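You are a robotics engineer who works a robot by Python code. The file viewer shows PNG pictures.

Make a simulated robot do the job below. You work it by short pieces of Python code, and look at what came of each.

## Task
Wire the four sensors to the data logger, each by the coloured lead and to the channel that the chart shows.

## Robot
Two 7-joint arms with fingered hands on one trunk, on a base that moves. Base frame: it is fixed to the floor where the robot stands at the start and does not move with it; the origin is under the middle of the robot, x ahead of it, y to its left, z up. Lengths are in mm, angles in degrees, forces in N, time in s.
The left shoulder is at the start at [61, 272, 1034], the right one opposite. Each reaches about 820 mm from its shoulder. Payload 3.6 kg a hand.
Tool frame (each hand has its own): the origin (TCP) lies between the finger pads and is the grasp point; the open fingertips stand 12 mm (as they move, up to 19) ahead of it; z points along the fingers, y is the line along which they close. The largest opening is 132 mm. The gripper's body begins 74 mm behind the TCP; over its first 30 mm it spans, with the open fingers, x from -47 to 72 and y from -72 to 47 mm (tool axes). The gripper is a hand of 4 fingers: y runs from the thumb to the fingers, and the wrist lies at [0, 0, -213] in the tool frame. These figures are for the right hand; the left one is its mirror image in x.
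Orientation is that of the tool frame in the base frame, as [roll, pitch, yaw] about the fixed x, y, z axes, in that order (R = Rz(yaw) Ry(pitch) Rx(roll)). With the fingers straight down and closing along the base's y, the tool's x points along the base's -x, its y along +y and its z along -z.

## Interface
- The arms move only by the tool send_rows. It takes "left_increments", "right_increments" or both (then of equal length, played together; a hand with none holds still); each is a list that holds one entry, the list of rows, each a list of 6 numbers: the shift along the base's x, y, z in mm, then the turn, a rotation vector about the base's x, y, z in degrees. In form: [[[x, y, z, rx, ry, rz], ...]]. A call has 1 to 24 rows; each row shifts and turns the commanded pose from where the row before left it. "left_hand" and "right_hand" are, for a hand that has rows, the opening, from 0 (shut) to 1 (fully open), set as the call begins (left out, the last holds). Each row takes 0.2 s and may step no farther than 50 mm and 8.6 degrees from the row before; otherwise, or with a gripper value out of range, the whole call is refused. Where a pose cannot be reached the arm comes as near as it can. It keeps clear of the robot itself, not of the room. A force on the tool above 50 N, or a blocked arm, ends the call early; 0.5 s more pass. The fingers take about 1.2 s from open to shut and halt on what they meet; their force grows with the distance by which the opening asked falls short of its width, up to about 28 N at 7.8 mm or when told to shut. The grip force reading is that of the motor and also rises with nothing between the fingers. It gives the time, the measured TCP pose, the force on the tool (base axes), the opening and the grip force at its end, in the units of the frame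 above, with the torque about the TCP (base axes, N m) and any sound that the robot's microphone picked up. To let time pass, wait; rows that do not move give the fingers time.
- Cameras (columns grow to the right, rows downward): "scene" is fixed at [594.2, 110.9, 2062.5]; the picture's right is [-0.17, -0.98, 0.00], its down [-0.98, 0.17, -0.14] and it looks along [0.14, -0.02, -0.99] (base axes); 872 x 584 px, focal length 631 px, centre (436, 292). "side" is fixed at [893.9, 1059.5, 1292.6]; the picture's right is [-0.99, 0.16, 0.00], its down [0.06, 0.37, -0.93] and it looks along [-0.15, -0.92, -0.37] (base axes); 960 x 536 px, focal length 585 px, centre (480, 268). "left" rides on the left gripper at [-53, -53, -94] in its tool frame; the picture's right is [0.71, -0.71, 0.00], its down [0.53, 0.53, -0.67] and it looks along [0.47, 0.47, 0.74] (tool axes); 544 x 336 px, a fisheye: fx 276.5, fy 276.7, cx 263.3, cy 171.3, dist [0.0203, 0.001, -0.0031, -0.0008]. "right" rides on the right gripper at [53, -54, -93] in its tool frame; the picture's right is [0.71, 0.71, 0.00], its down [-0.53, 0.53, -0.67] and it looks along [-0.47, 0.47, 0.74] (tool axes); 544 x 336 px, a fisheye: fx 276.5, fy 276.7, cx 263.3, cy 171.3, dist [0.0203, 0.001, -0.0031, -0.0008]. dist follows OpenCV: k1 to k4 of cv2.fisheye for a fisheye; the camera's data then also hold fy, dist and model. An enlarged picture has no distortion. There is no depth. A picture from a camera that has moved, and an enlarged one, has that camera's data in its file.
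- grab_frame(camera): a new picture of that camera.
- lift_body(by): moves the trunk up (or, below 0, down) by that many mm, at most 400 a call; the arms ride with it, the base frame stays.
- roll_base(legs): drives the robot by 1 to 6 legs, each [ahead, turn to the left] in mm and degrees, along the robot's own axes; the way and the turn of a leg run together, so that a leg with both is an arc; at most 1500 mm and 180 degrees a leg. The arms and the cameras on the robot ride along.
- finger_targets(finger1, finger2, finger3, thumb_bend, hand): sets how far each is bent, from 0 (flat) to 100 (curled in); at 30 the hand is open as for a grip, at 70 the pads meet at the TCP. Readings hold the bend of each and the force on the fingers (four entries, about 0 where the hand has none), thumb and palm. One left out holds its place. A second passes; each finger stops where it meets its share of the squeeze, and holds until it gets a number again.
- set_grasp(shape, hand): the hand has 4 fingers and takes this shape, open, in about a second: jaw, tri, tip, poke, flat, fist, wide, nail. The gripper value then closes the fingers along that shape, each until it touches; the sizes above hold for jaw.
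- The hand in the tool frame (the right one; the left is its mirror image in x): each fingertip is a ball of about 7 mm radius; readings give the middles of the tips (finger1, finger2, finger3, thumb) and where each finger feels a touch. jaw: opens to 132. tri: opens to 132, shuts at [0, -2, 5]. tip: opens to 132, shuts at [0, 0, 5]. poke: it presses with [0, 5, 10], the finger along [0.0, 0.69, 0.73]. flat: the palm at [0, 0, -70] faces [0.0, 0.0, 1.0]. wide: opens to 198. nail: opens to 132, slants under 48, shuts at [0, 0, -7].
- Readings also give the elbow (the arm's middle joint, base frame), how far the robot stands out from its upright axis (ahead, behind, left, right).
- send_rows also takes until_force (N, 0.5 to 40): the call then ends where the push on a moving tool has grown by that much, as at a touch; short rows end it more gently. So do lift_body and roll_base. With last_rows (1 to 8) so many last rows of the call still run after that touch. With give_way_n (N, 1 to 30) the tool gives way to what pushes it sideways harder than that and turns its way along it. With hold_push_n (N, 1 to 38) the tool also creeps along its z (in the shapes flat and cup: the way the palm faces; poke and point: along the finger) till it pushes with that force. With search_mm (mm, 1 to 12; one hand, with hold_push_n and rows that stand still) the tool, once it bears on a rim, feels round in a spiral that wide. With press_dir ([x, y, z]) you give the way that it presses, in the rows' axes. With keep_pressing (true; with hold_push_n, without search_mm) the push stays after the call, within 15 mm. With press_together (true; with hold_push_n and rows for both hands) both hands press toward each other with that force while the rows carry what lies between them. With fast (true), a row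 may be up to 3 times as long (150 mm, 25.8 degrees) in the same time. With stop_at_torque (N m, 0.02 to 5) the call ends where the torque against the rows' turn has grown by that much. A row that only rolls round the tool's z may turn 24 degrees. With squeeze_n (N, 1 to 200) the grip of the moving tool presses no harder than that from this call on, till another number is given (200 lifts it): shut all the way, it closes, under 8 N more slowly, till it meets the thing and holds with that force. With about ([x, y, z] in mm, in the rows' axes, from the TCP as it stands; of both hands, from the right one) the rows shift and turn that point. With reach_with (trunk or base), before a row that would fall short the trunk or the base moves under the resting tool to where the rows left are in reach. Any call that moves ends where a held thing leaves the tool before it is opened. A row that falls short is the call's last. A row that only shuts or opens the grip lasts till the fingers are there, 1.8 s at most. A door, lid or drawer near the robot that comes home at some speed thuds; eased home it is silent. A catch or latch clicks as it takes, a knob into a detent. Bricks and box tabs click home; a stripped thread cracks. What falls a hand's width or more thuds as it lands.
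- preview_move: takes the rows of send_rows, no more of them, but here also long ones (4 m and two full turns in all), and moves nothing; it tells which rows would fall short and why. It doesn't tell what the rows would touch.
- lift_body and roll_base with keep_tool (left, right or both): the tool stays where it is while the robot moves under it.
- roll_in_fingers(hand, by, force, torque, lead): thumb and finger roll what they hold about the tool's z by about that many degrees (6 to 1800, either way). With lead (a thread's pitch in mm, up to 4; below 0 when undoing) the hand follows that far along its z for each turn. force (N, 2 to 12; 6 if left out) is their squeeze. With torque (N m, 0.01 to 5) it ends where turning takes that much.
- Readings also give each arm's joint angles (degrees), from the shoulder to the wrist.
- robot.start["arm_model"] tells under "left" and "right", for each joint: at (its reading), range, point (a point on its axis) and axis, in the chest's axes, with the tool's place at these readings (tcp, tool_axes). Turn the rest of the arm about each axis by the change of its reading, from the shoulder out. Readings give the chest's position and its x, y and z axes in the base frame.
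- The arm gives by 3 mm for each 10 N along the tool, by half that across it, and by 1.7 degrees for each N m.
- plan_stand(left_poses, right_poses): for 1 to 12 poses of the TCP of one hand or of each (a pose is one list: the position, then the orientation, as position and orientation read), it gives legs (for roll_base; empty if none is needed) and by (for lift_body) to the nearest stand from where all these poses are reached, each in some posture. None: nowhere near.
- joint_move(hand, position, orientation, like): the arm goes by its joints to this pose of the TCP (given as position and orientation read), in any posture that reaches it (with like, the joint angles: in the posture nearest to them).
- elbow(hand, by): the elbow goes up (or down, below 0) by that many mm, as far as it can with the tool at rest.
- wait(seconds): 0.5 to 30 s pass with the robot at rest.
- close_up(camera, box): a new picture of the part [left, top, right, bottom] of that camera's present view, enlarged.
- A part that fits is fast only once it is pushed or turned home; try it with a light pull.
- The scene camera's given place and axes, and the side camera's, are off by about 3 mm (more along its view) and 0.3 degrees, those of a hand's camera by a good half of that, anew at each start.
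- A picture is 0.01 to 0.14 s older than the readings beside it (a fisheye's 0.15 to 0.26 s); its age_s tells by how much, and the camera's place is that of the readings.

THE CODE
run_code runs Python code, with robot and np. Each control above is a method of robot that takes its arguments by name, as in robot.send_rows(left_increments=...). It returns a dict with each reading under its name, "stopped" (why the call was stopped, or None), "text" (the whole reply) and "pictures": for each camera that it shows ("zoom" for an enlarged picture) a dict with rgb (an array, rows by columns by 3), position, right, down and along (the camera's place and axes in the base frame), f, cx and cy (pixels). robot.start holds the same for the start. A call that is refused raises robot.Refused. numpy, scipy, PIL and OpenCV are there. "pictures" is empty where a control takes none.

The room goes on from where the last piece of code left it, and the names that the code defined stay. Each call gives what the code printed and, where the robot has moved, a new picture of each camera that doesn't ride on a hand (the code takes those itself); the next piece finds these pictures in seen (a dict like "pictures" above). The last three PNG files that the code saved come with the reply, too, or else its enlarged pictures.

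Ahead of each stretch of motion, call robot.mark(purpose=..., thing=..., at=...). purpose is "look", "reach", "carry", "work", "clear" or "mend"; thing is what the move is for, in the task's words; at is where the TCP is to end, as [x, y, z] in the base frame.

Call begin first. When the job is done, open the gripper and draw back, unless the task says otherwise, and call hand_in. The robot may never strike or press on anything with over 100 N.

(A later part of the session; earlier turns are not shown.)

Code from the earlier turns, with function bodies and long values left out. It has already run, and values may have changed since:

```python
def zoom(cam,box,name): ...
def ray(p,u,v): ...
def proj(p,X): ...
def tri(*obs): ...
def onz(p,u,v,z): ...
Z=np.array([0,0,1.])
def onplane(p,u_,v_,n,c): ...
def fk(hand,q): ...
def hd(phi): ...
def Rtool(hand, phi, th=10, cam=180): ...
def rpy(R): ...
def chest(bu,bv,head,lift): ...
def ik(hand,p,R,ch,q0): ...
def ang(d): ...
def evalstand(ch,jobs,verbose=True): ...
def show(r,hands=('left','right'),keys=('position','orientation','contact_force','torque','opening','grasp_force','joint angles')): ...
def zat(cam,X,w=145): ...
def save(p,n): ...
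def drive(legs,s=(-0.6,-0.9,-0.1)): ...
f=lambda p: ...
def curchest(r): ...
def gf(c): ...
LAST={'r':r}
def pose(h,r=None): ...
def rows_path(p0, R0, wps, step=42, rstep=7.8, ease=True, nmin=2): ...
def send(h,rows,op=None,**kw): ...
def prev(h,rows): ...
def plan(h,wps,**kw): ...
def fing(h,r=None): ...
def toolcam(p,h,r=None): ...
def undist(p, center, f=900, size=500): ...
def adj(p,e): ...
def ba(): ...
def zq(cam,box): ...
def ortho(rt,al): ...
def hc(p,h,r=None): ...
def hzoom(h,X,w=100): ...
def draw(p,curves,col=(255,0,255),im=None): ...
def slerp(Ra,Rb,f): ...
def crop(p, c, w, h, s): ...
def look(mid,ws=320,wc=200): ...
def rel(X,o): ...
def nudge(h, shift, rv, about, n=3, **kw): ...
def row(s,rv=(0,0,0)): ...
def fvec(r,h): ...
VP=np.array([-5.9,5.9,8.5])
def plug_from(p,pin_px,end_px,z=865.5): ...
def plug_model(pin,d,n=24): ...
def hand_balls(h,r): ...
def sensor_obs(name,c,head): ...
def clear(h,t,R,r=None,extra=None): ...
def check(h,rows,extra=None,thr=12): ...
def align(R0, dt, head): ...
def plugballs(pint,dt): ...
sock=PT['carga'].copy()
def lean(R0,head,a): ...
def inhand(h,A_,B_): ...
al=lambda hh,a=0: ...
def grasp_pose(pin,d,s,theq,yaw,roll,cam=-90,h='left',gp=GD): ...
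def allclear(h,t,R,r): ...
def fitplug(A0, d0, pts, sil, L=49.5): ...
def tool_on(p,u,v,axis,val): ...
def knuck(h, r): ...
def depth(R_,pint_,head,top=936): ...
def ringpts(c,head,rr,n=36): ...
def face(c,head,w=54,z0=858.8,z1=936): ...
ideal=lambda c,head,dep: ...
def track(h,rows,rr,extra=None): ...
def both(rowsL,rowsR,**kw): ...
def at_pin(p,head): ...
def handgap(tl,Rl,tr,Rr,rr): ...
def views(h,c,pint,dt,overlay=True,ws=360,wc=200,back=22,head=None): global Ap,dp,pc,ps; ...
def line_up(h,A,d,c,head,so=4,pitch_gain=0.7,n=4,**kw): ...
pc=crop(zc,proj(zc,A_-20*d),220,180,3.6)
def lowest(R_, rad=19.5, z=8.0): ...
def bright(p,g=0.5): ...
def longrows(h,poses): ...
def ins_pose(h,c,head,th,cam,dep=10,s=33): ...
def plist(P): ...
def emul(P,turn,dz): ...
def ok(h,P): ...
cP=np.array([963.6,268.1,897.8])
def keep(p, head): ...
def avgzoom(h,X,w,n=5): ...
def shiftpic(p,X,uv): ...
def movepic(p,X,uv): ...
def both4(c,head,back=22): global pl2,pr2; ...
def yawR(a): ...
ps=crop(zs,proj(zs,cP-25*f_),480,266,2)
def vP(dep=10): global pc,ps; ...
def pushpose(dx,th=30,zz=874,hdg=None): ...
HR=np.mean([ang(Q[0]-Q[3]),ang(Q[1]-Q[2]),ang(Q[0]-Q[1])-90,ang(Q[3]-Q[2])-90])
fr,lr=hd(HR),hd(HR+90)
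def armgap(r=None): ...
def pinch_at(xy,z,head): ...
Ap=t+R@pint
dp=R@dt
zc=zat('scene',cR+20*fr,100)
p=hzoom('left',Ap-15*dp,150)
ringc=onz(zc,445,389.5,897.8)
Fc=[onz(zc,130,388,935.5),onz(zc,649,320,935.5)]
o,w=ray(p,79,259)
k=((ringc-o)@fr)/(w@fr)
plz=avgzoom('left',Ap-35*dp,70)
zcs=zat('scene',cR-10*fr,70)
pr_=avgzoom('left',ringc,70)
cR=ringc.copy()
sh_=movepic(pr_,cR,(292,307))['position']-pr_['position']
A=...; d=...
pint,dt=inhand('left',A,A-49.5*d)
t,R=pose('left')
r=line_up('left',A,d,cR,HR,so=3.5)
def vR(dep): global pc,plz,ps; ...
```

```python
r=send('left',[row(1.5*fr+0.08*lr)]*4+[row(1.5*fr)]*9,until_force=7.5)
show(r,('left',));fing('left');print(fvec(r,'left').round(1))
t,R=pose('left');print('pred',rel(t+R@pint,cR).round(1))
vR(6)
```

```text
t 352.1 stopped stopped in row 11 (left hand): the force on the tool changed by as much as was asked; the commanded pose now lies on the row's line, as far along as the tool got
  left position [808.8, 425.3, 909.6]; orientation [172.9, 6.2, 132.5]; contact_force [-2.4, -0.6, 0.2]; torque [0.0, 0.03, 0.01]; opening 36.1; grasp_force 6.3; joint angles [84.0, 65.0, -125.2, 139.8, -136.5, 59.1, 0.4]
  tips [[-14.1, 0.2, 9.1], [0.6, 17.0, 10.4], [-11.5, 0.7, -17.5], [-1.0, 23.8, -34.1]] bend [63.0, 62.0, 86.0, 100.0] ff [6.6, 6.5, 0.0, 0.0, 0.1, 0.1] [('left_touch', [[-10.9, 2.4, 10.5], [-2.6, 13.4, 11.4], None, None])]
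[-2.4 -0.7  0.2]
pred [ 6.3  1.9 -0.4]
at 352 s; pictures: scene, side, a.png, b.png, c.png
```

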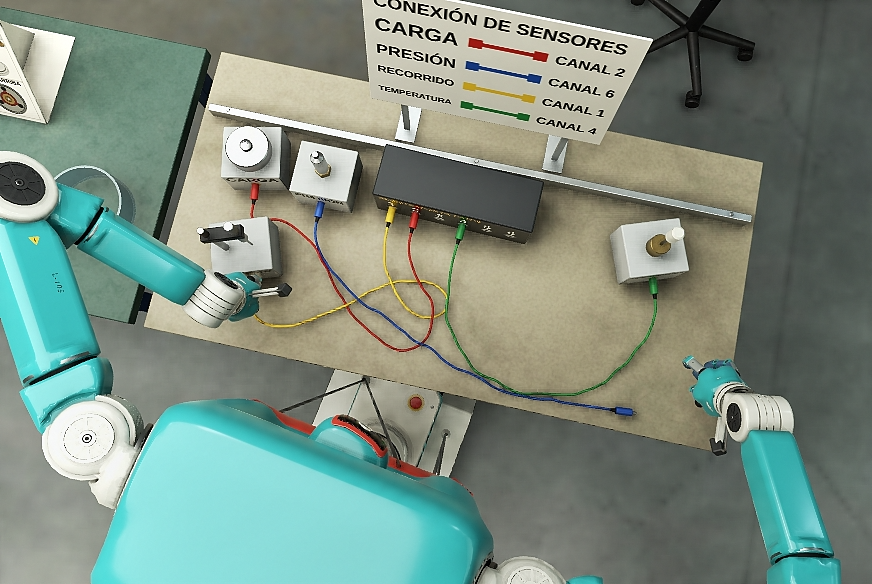

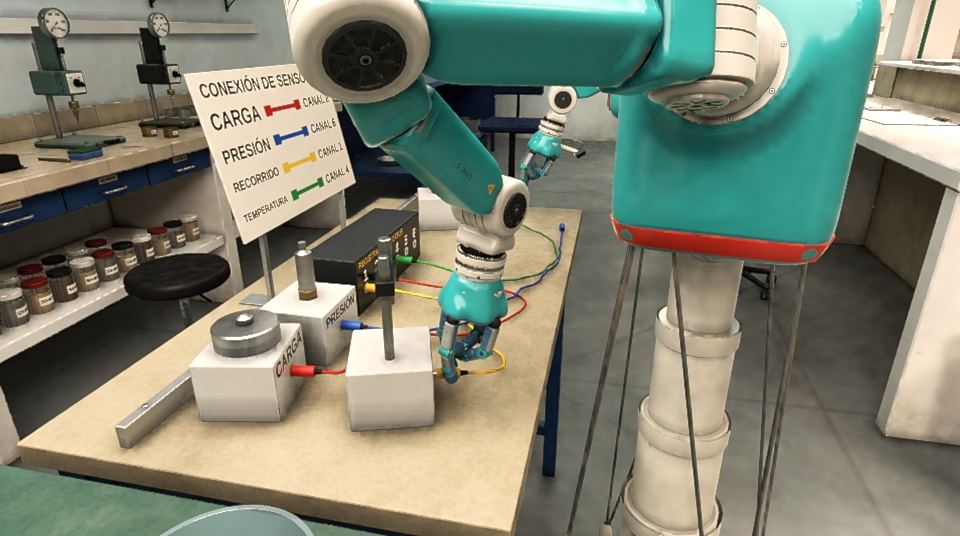

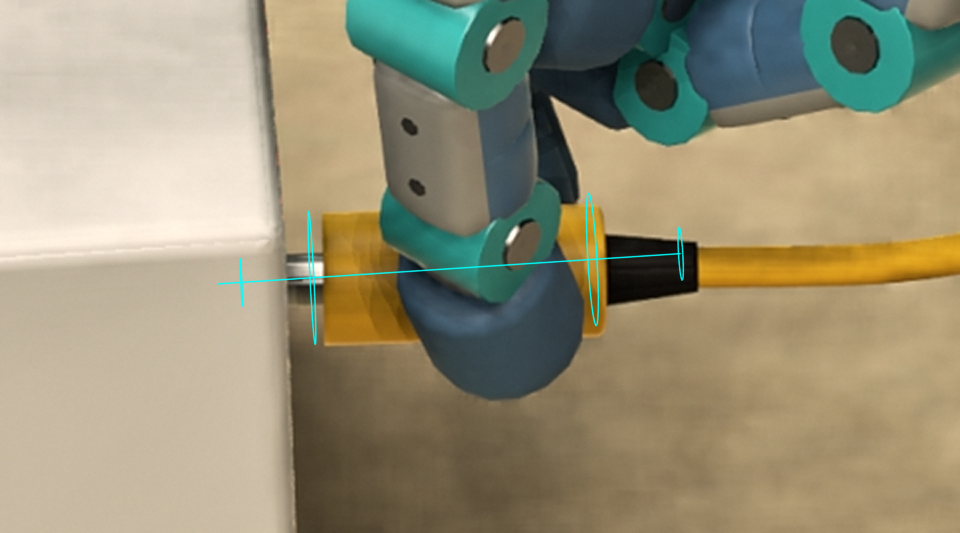

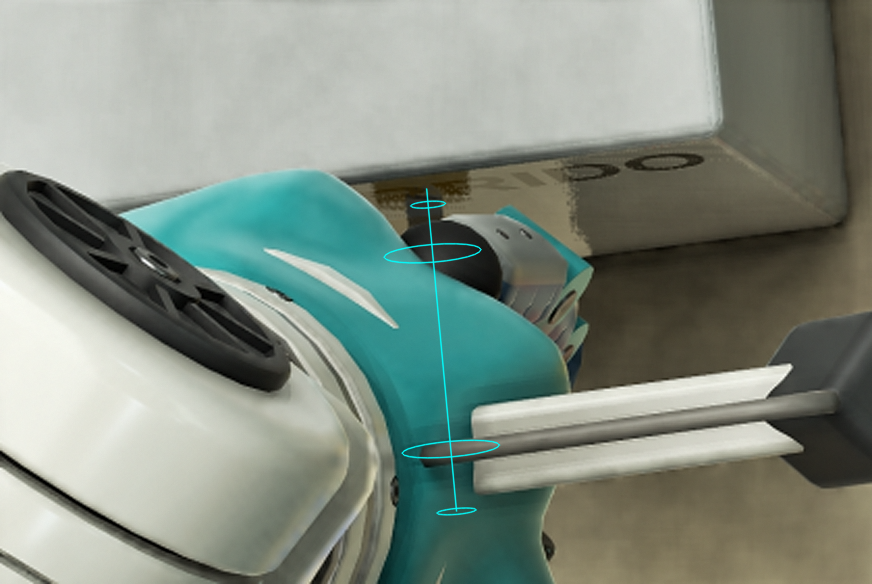

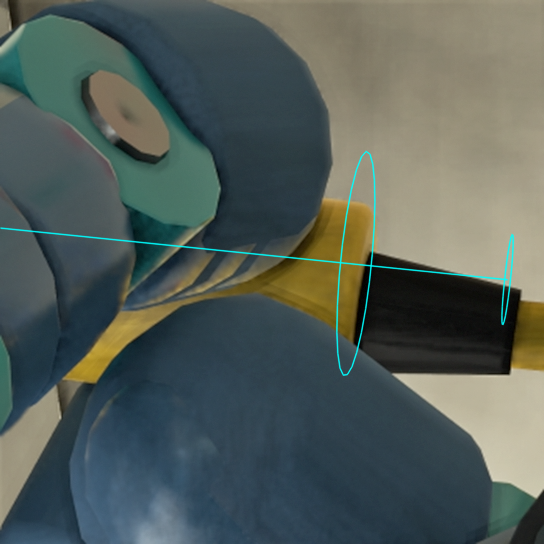

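```python
r=send('left',[row(0.7*fr-0.9*lr+0.1*Z)]*2+[row(1.4*fr-0.08*lr)]*12,until_force=11)
show(r,('left',));fing('left');print(fvec(r,'left').round(1))
t,R=pose('left');print('pred',rel(t+R@pint,cR).round(1))
vR(10)
```

```text
t 355.6 stopped stopped in row 14 (left hand): the force on the tool changed by as much as was asked; the commanded pose now lies on the row's line, as far along as the tool got
  left position [819.7, 422.8, 911.2]; orientation [172.5, 6.5, 132.6]; contact_force [-4.2, 1.5, 3.2]; torque [0.02, -0.02, 0.02]; opening 35.0; grasp_force 6.6; joint angles [84.6, 65.6, -124.8, 138.3, -135.0, 58.3, -1.7]
  tips [[-12.2, 0.1, 8.2], [0.2, 16.1, 8.9], [-13.0, 0.2, -17.5], [-1.0, 23.8, -34.1]] bend [65.0, 63.0, 87.0, 100.0] ff [5.9, 7.9, 0.1, 0.0, 0.0, 0.0] [('left_touch', [[-10.8, 2.9, 13.2], [-3.5, 12.9, 13.0], None, None])]
[-4.3  1.3  3.2]
pred [17.4 -0.1  1.6]
at 356 s; pictures: scene, side, a.png, b.png, c.png
```

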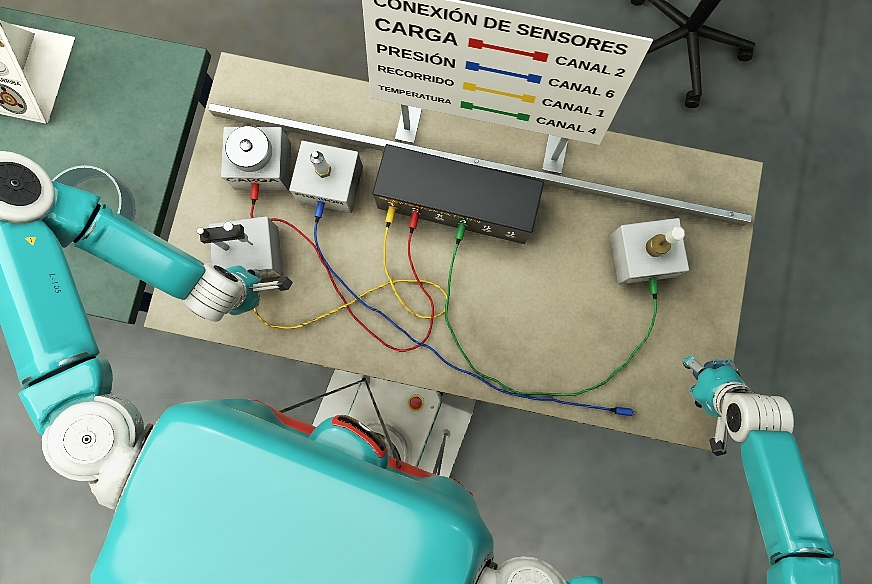

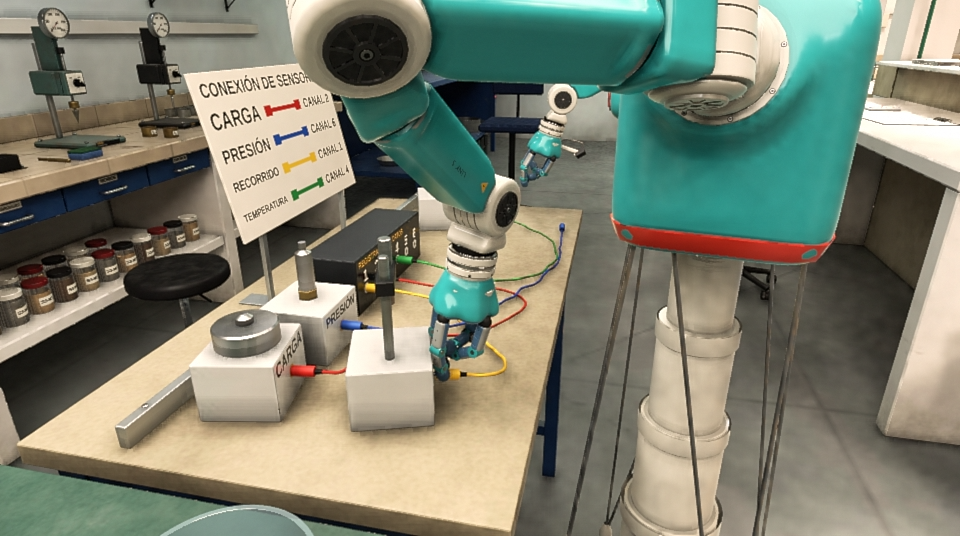

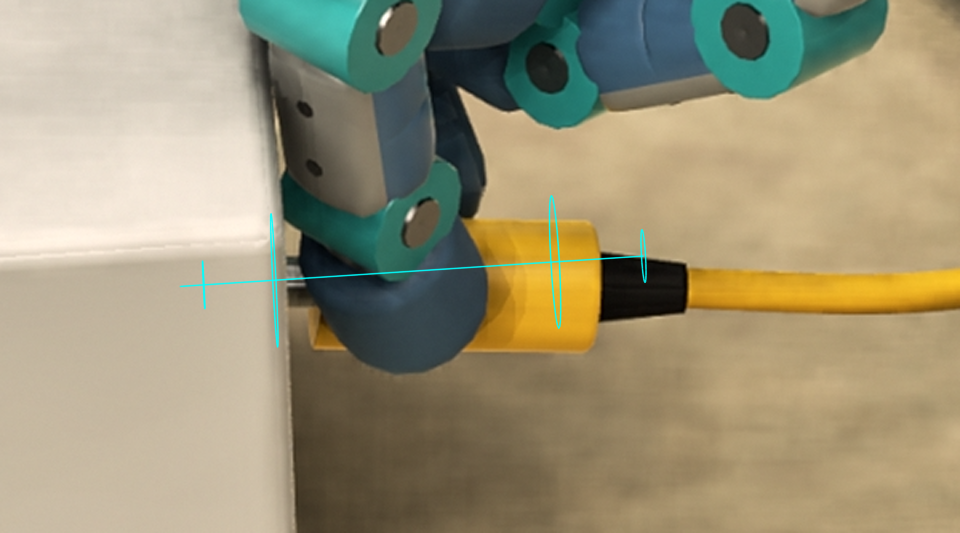

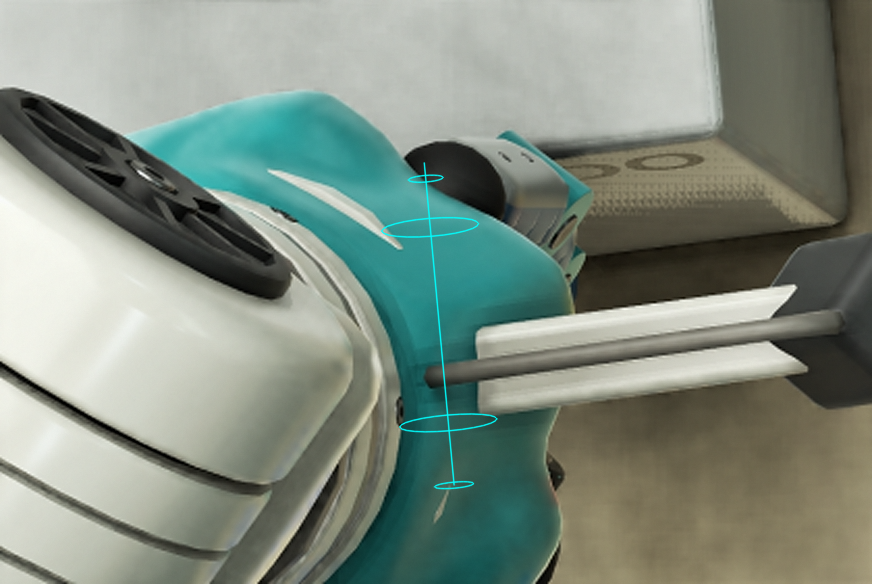

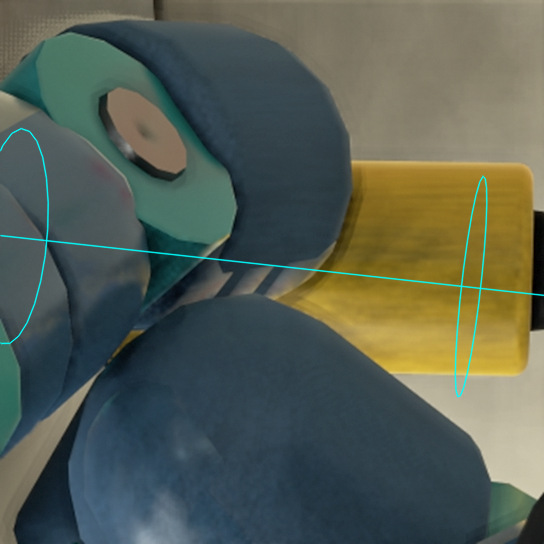

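```python
r=send('left',[row(-2.2*fr+0.7*Z),row(-2.0*fr+0.6*Z)]);print(r['stopped'],fvec(r,'left').round(1))
r=robot.finger_targets(finger1=61,finger2=60.5,hand='left');LAST['r']=r;fing('left');print(fvec(r,'left').round(1))
t,R=pose('left');print('VP rel',rel(t+R@VP,cR).round(1))
vR(6)
Rs=Rtool('left',HR,12,-90);ts=cR-41.5*fr-Rs@VP-4.0*Z
print(rel(ts,t).round(1),ok('left',[(ts,Rs),(ts+26*fr,Rs)]))
```

```text
None [1.1 1.2 2.1]
  tips [[-17.8, -0.4, 7.6], [-0.6, 19.6, 9.1], [-13.6, 0.1, -16.5], [-1.0, 23.8, -34.1]] bend [62.0, 60.0, 87.0, 100.0] ff [1.1, 0.0, 0.1, 0.0, 0.0, 0.0] [('left_touch', [[-43.1, 5.1, -24.7], None, None, None])]
[-1.3 -0.3  0.4]
VP rel [-18.2  -2.2   6.7]
[-23.5   2.4 -11. ] OK
at 358 s; pictures: scene, side, a.png, b.png, c.png
```

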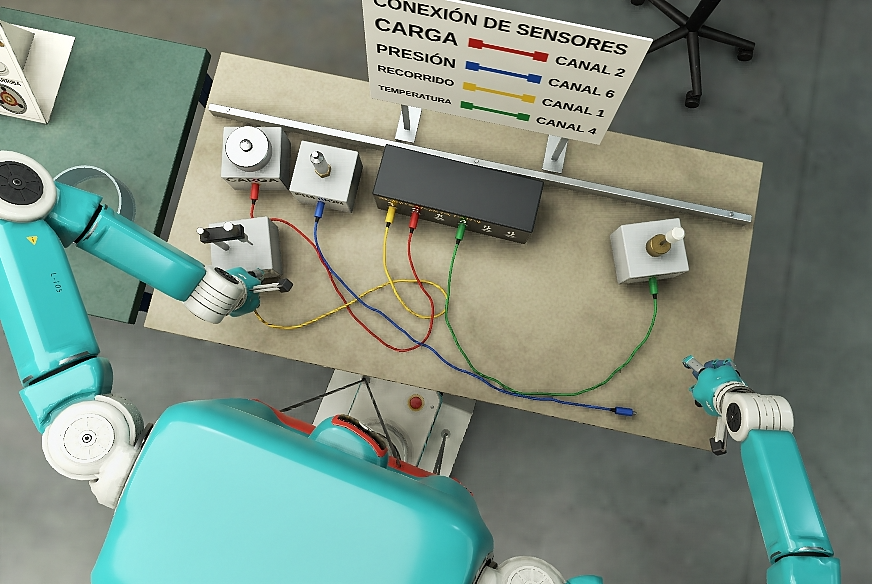

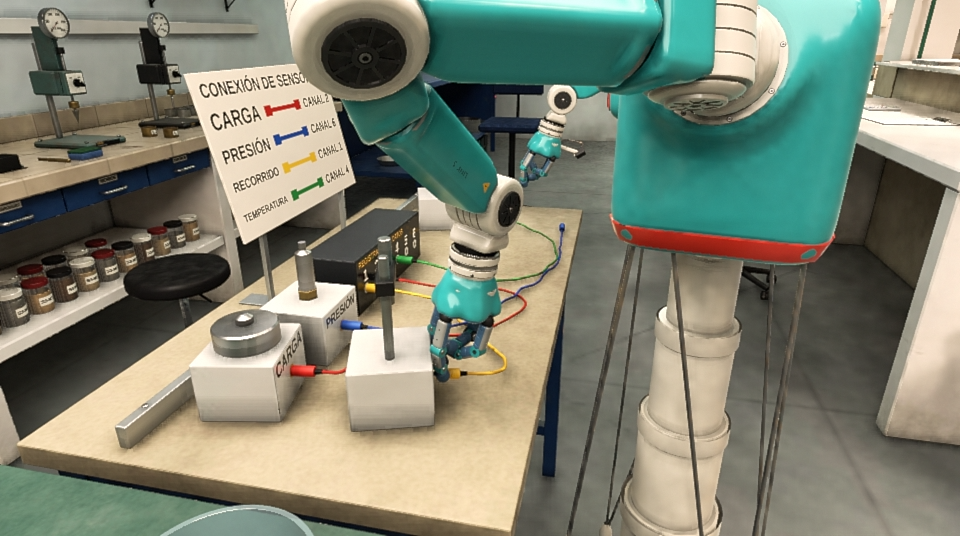

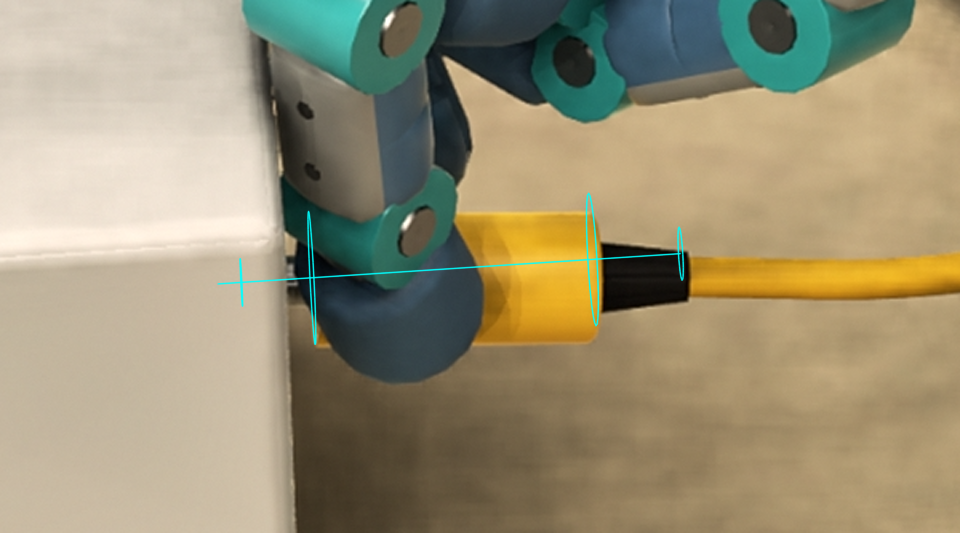

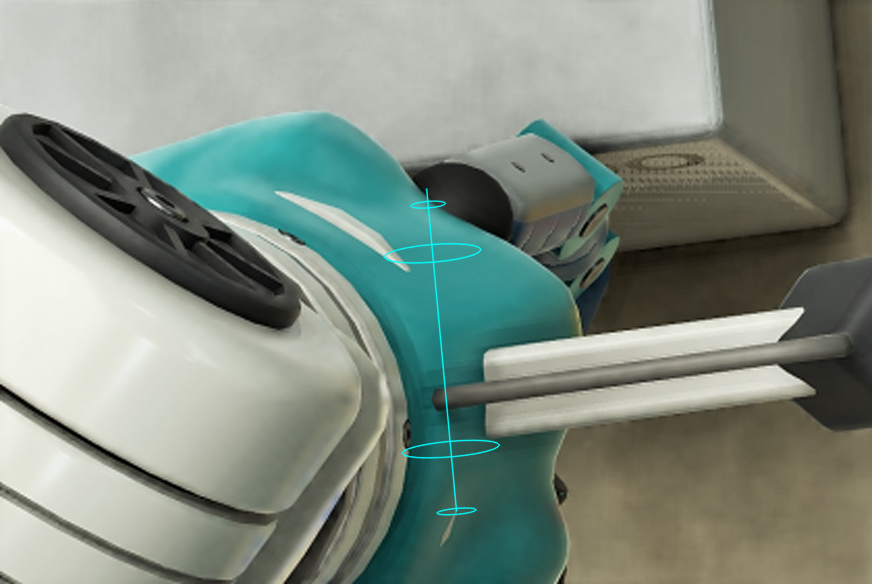

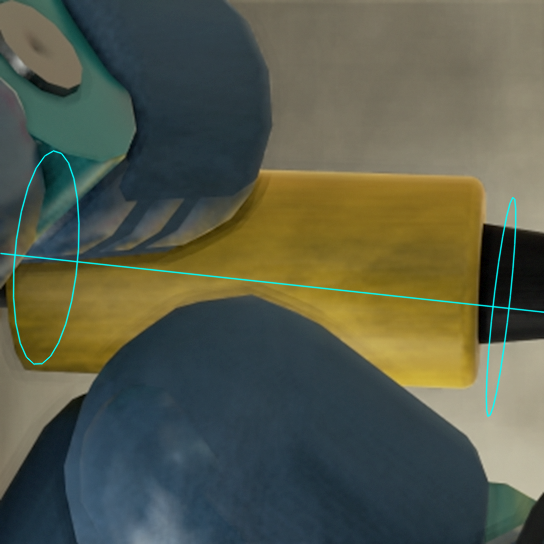

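```python
ts=cR-41.5*fr-Rs@VP-4.4*Z-0.4*lr
t,R=pose('left')
rows=plan('left',[(t+0.55*(ts-t)*[1,1,0]-2*Z,slerp(R,Rs,0.6)),(ts,Rs)],step=6,rstep=3)
r=send('left',rows);print(r['stopped'])
if r['stopped']:
    t,R=pose('left');r=send('left',plan('left',[(t+0.55*(ts-t)*[1,1,0]-2*Z,slerp(R,Rs,0.6)),(ts,Rs)],step=6,rstep=3))
show(r,('left',));fing('left');print(fvec(r,'left').round(1))
t,R=pose('left');print('VP rel',rel(t+R@VP,cR).round(1))
def vR2(dep):
    global ps,pc,plz
    t,R=pose('left')
    zs=zat('side',cR-22*fr,130);ps=crop(zs,proj(zs,cR-22*fr),600,333,1.6);save(draw(ps,ideal(cR,HR,dep)+[[t+R@VP]],(0,255,255)),'a')
    pc=zat('scene',cR-10*fr,70);save(draw(pc,ideal(cR,HR,dep),(0,255,255)),'b')
    plz=hzoom('left',cR-28*fr,120);save(draw(bright(plz,.8),ideal(cR,HR,dep)+[[t+R@VP]],(0,255,255)),'c')
vR2(5.5)
```

```text
None
t 359.3 stopped None
  left position [792.7, 424.5, 898.7]; orientation [171.5, 8.5, 131.9]; contact_force [0.7, 0.5, 0.4]; torque [0.03, 0.02, 0.0]; opening 36.0; grasp_force 0.0; joint angles [79.0, 62.3, -123.7, 141.9, -143.9, 65.2, 6.2]
  tips [[-20.0, -0.1, 6.1], [0.8, 21.6, 6.1], [-12.2, -0.2, -16.6], [-1.0, 23.8, -34.1]] bend [61.0, 60.0, 86.0, 100.0] ff [0.1, 0.0, 0.0, 0.1, 0.0, 0.1] []
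[0.7 0.5 0.4]
VP rel [-43.   -0.3  -5.7]
at 359 s; pictures: scene, side, a.png, b.png, c.png
```

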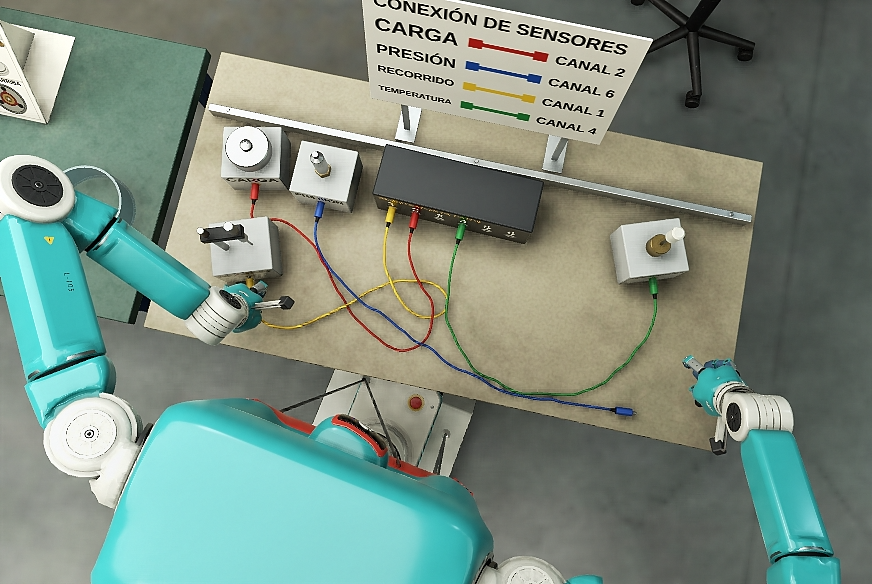

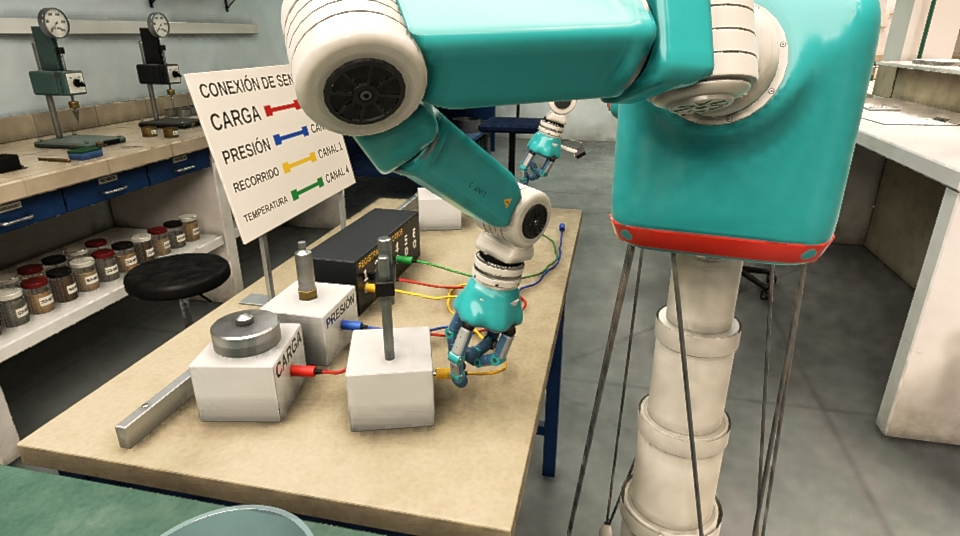

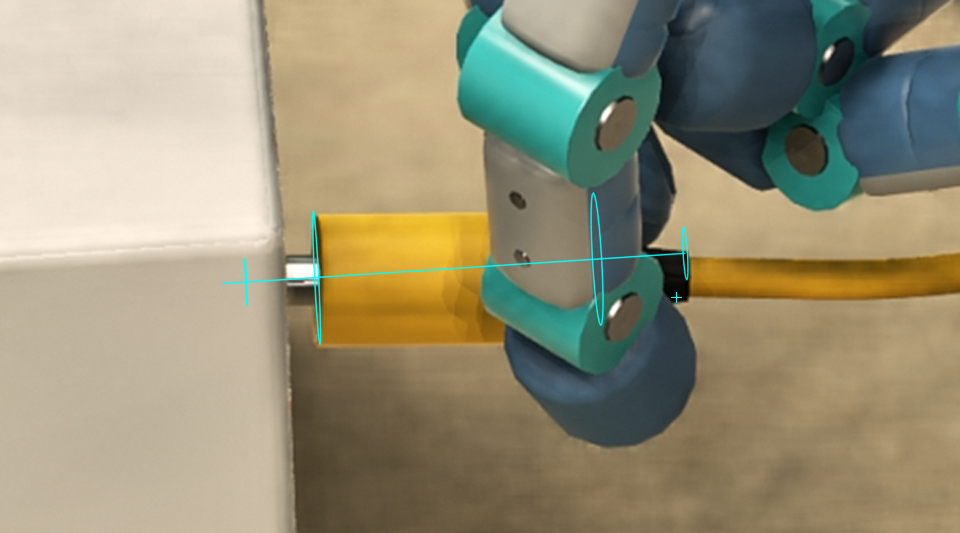

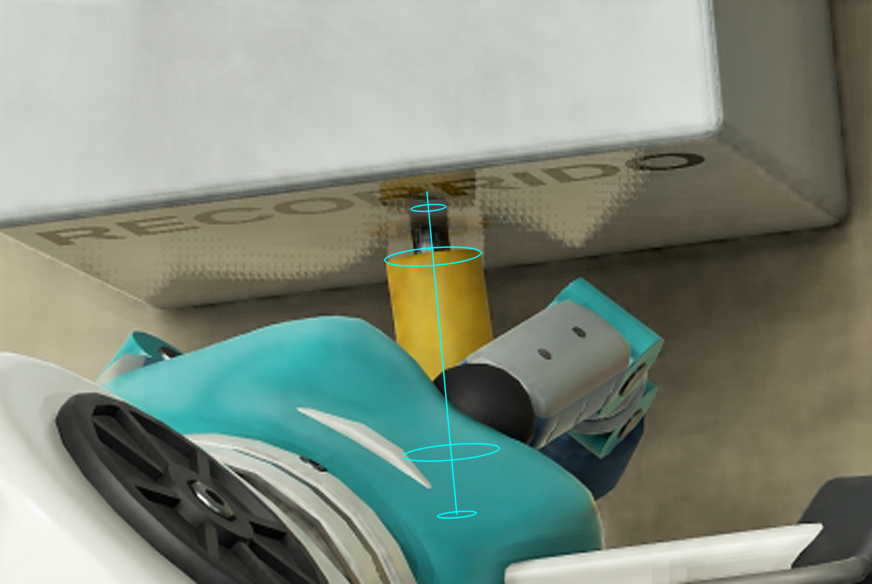

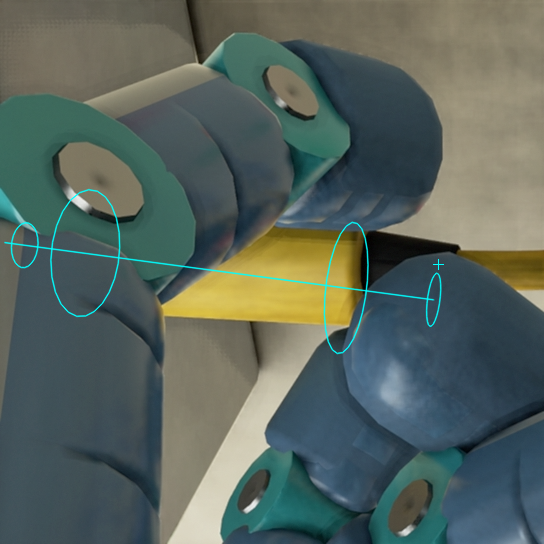

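```python
r=robot.finger_targets(finger1=68,finger2=68,hand='left');LAST['r']=r;fing('left');print(fvec(r,'left').round(1))
r=send('left',[row(1.5*fr+0.8*Z)]*3+[row(1.5*fr)]*8,until_force=5)
show(r,('left',));fing('left');print(fvec(r,'left').round(1))
t,R=pose('left');print('VP rel',rel(t+R@VP,cR).round(1))
vR2(6)
```

```text
tips [[-10.1, 0.0, 6.3], [-0.6, 10.7, 5.6], [-13.7, -0.2, -16.7], [-1.0, 23.8, -34.1]] bend [67.0, 67.0, 87.0, 100.0] ff [3.4, 3.2, 0.0, 0.1, 0.1, 0.0] [('left_touch', [[-7.3, 4.2, 5.6], [-4.0, 7.6, 6.1], None, None])]
[0.6 0.1 0.1]
t 361.9 stopped stopped in row 4 (left hand): the force on the tool changed by as much as was asked; the commanded pose now lies on the row's line, as far along as the tool got
  left position [795.0, 424.9, 901.6]; orientation [171.5, 8.5, 132.0]; contact_force [-1.4, 0.0, -0.8]; torque [0.03, 0.0, -0.01]; opening 32.9; grasp_force 3.2; joint angles [79.3, 62.8, -123.7, 142.0, -143.5, 64.9, 5.6]
  tips [[-10.9, -0.2, 5.0], [1.0, 12.3, 5.1], [-11.6, -0.4, -16.8], [-1.0, 23.8, -34.1]] bend [68.0, 67.0, 86.0, 100.0] ff [3.5, 3.5, 0.1, 0.0, 0.1, 0.1] [('left_touch', [[-8.0, 4.6, 4.5], [-4.3, 9.0, 6.5], None, None])]
[-1.4 -0.1 -0.8]
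VP rel [-40.7   0.2  -2.8]
at 362 s; pictures: scene, side, a.png, b.png, c.png
```

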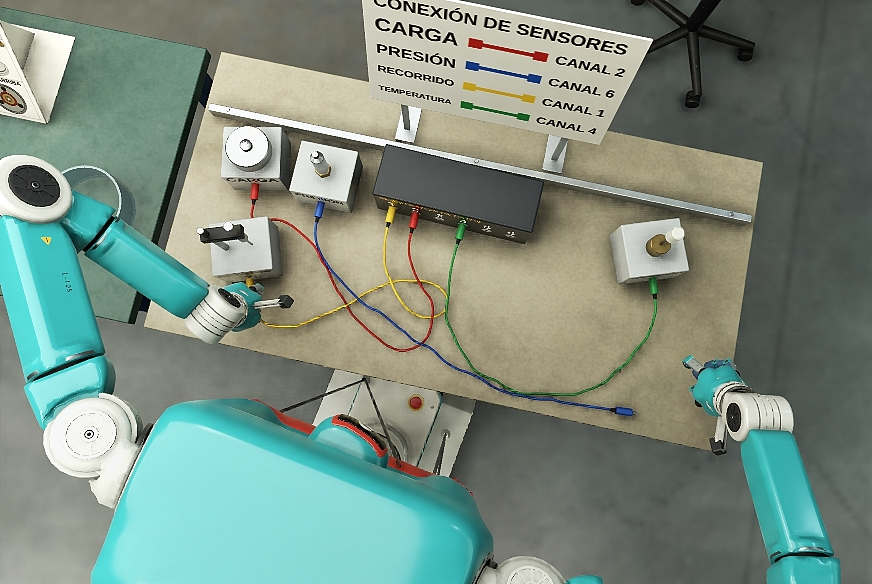

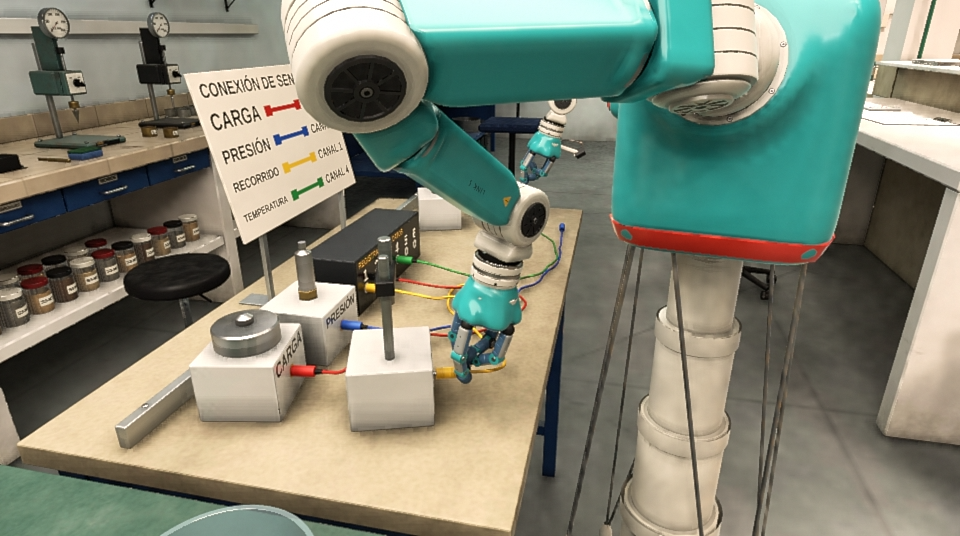

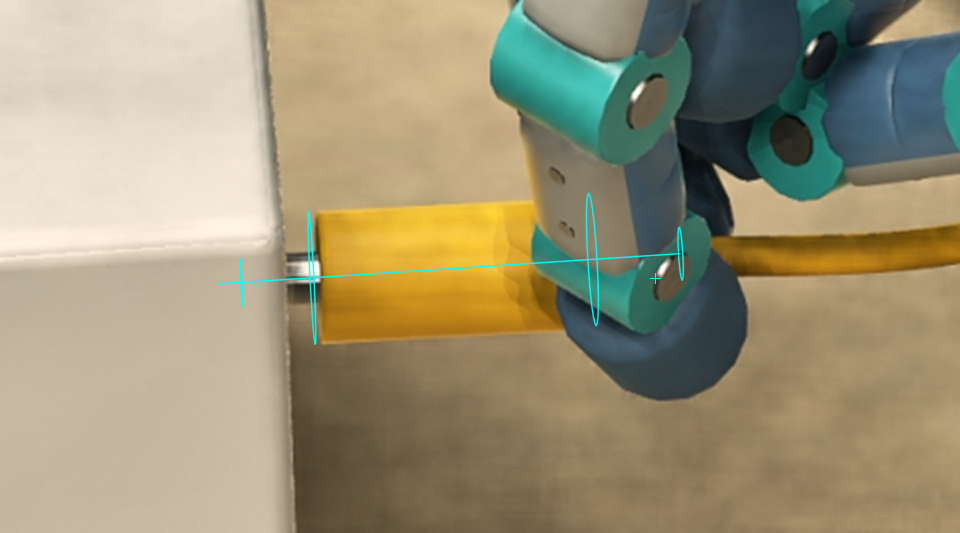

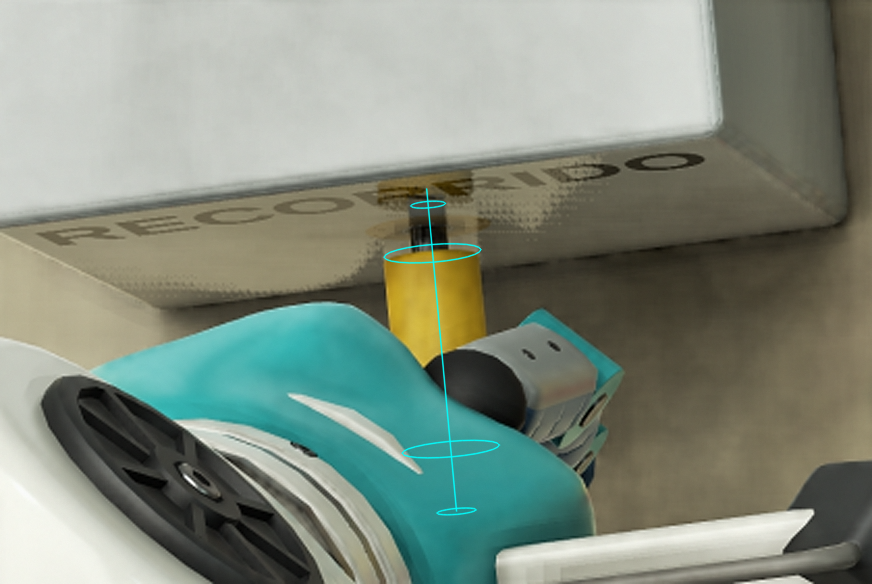

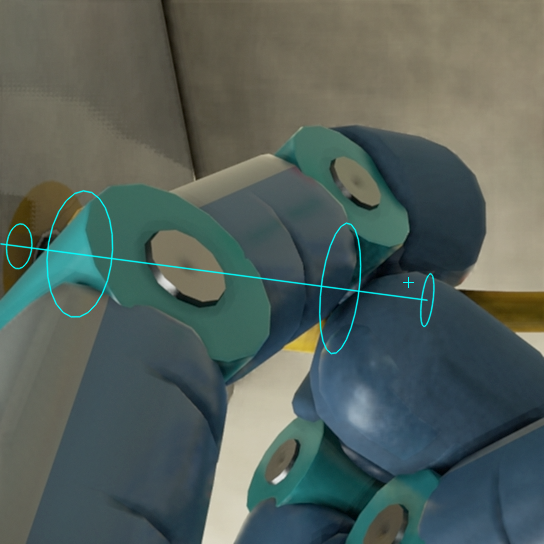

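```python
r=send('left',[row(1.5*fr-0.04*lr)]*17,until_force=13)
show(r,('left',));fing('left');print(fvec(r,'left').round(1))
t,R=pose('left');print('VP rel',rel(t+R@VP,cR).round(1))
vR2(10)
```

```text
t 365.1 stopped stopped in row 14 (left hand): the force on the tool changed by as much as was asked; the commanded pose now lies on the row's line, as far along as the tool got
  left position [805.0, 423.2, 902.3]; orientation [172.1, 8.1, 131.8]; contact_force [-2.9, -0.5, 2.0]; torque [0.0, 0.0, -0.03]; opening 31.6; grasp_force 3.5; joint angles [80.4, 64.4, -123.6, 140.3, -141.2, 62.0, 2.2]
  tips [[-8.9, -0.5, 5.2], [0.1, 11.1, 5.4], [-11.6, -0.4, -16.8], [-1.0, 23.8, -34.1]] bend [69.0, 67.0, 86.0, 100.0] ff [3.2, 2.9, 0.0, 0.0, 0.0, 0.0] [('left_touch', [[-10.6, 3.7, 4.4], [-3.2, 12.8, 4.7], None, None])]
[-2.9 -0.6  2. ]
VP rel [-30.7  -1.2  -2.2]
at 365 s; pictures: scene, side, a.png, b.png, c.png
```

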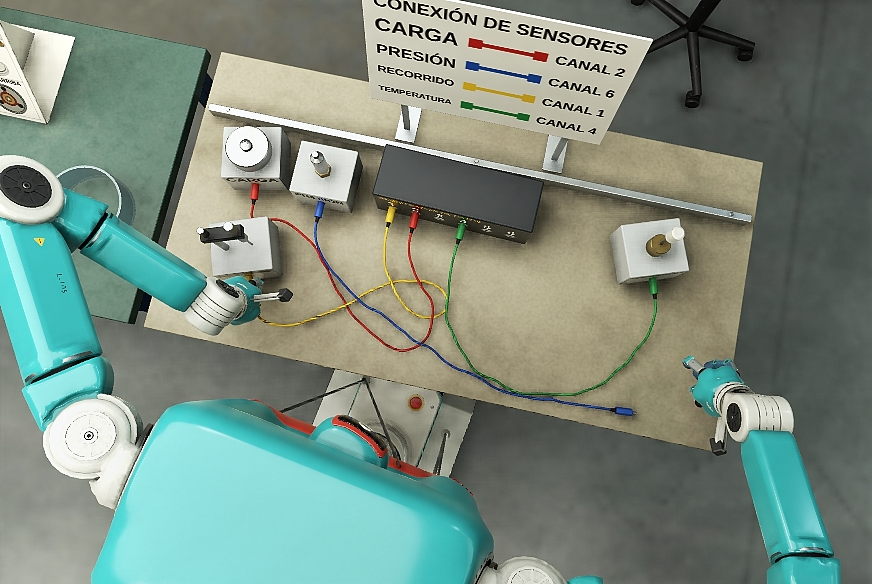

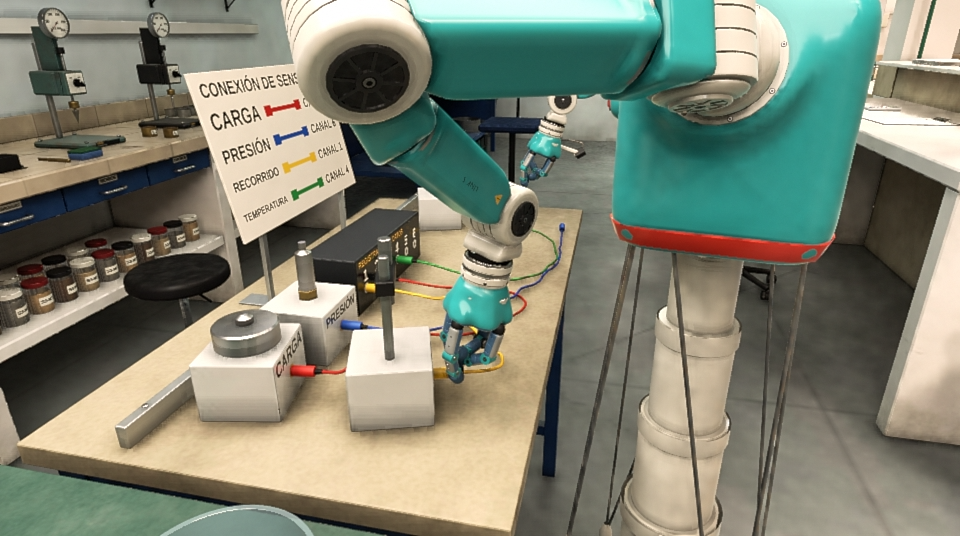

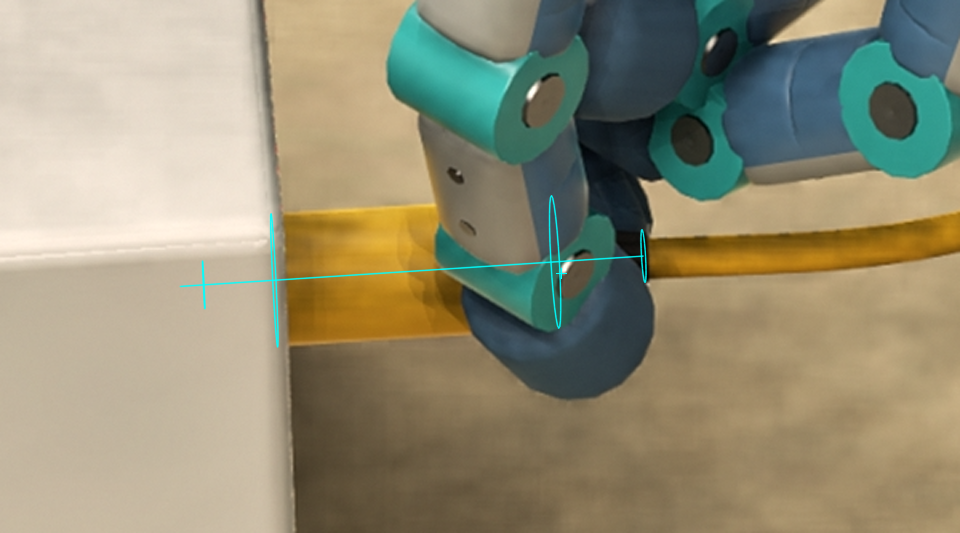

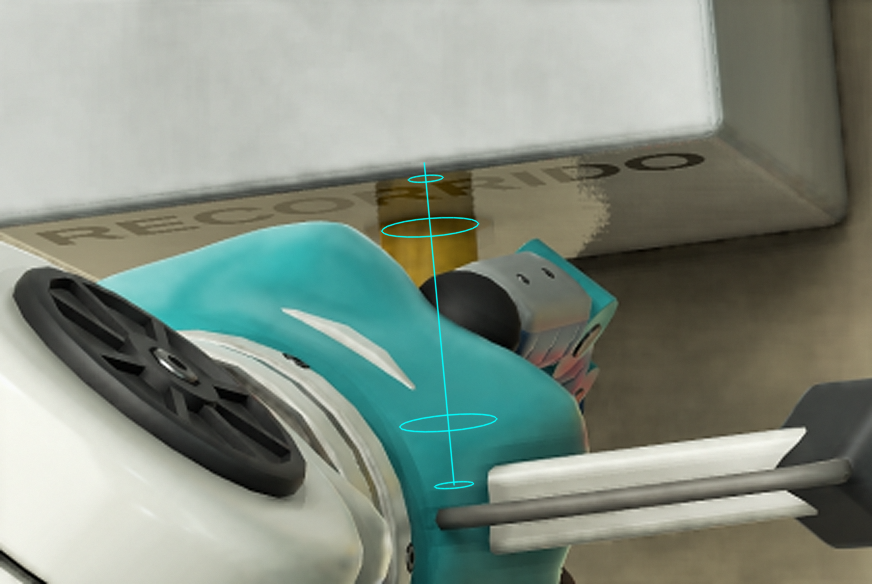

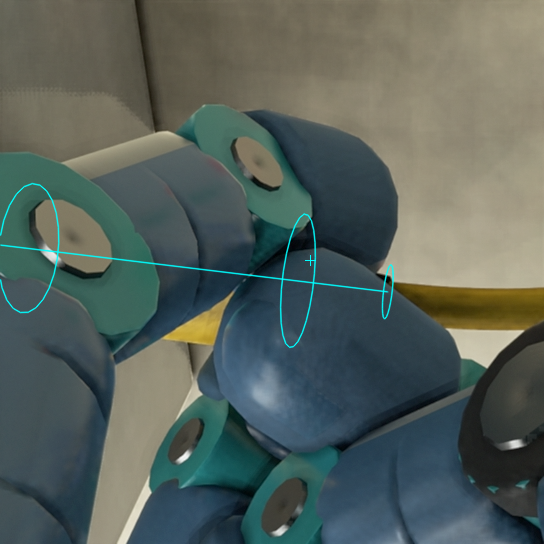

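```python
robot.mark(purpose='work',thing='light pull on yellow plug in RECORRIDO',at=(pose('left')[0]-7*fr).round(0).tolist())
r=send('left',[row(-1.7*fr)]*5+[row([0,0,0])]*2)
show(r,('left',));fing('left');print(fvec(r,'left').round(1))
t,R=pose('left');print('VP rel',rel(t+R@VP,cR).round(1))
vR2(10)
```

```text
t 366.6 stopped stopped in row 5 (left hand): the held thing left the tool; the commanded pose is now the measured one
  left position [800.8, 425.4, 900.6]; orientation [171.8, 8.5, 131.9]; contact_force [-1.2, 0.7, 0.7]; torque [0.01, 0.02, 0.0]; opening 32.3; grasp_force 0.6; joint angles [79.3, 63.8, -123.2, 141.1, -142.8, 63.8, 3.9]
  tips [[-10.6, -0.1, 4.6], [-0.1, 12.1, 4.8], [-12.2, -0.1, -18.3], [-1.0, 23.8, -34.1]] bend [67.0, 67.0, 87.0, 100.0] ff [0.5, 0.6, 0.1, 0.1, 0.0, 0.1] [('left_touch', [[-7.8, 4.7, 4.4], [-3.5, 8.9, 4.1], None, None])]
[-1.2  0.6  0.7]
VP rel [-35.    0.9  -3.8]
at 367 s; pictures: scene, side, a.png, b.png, c.png
```

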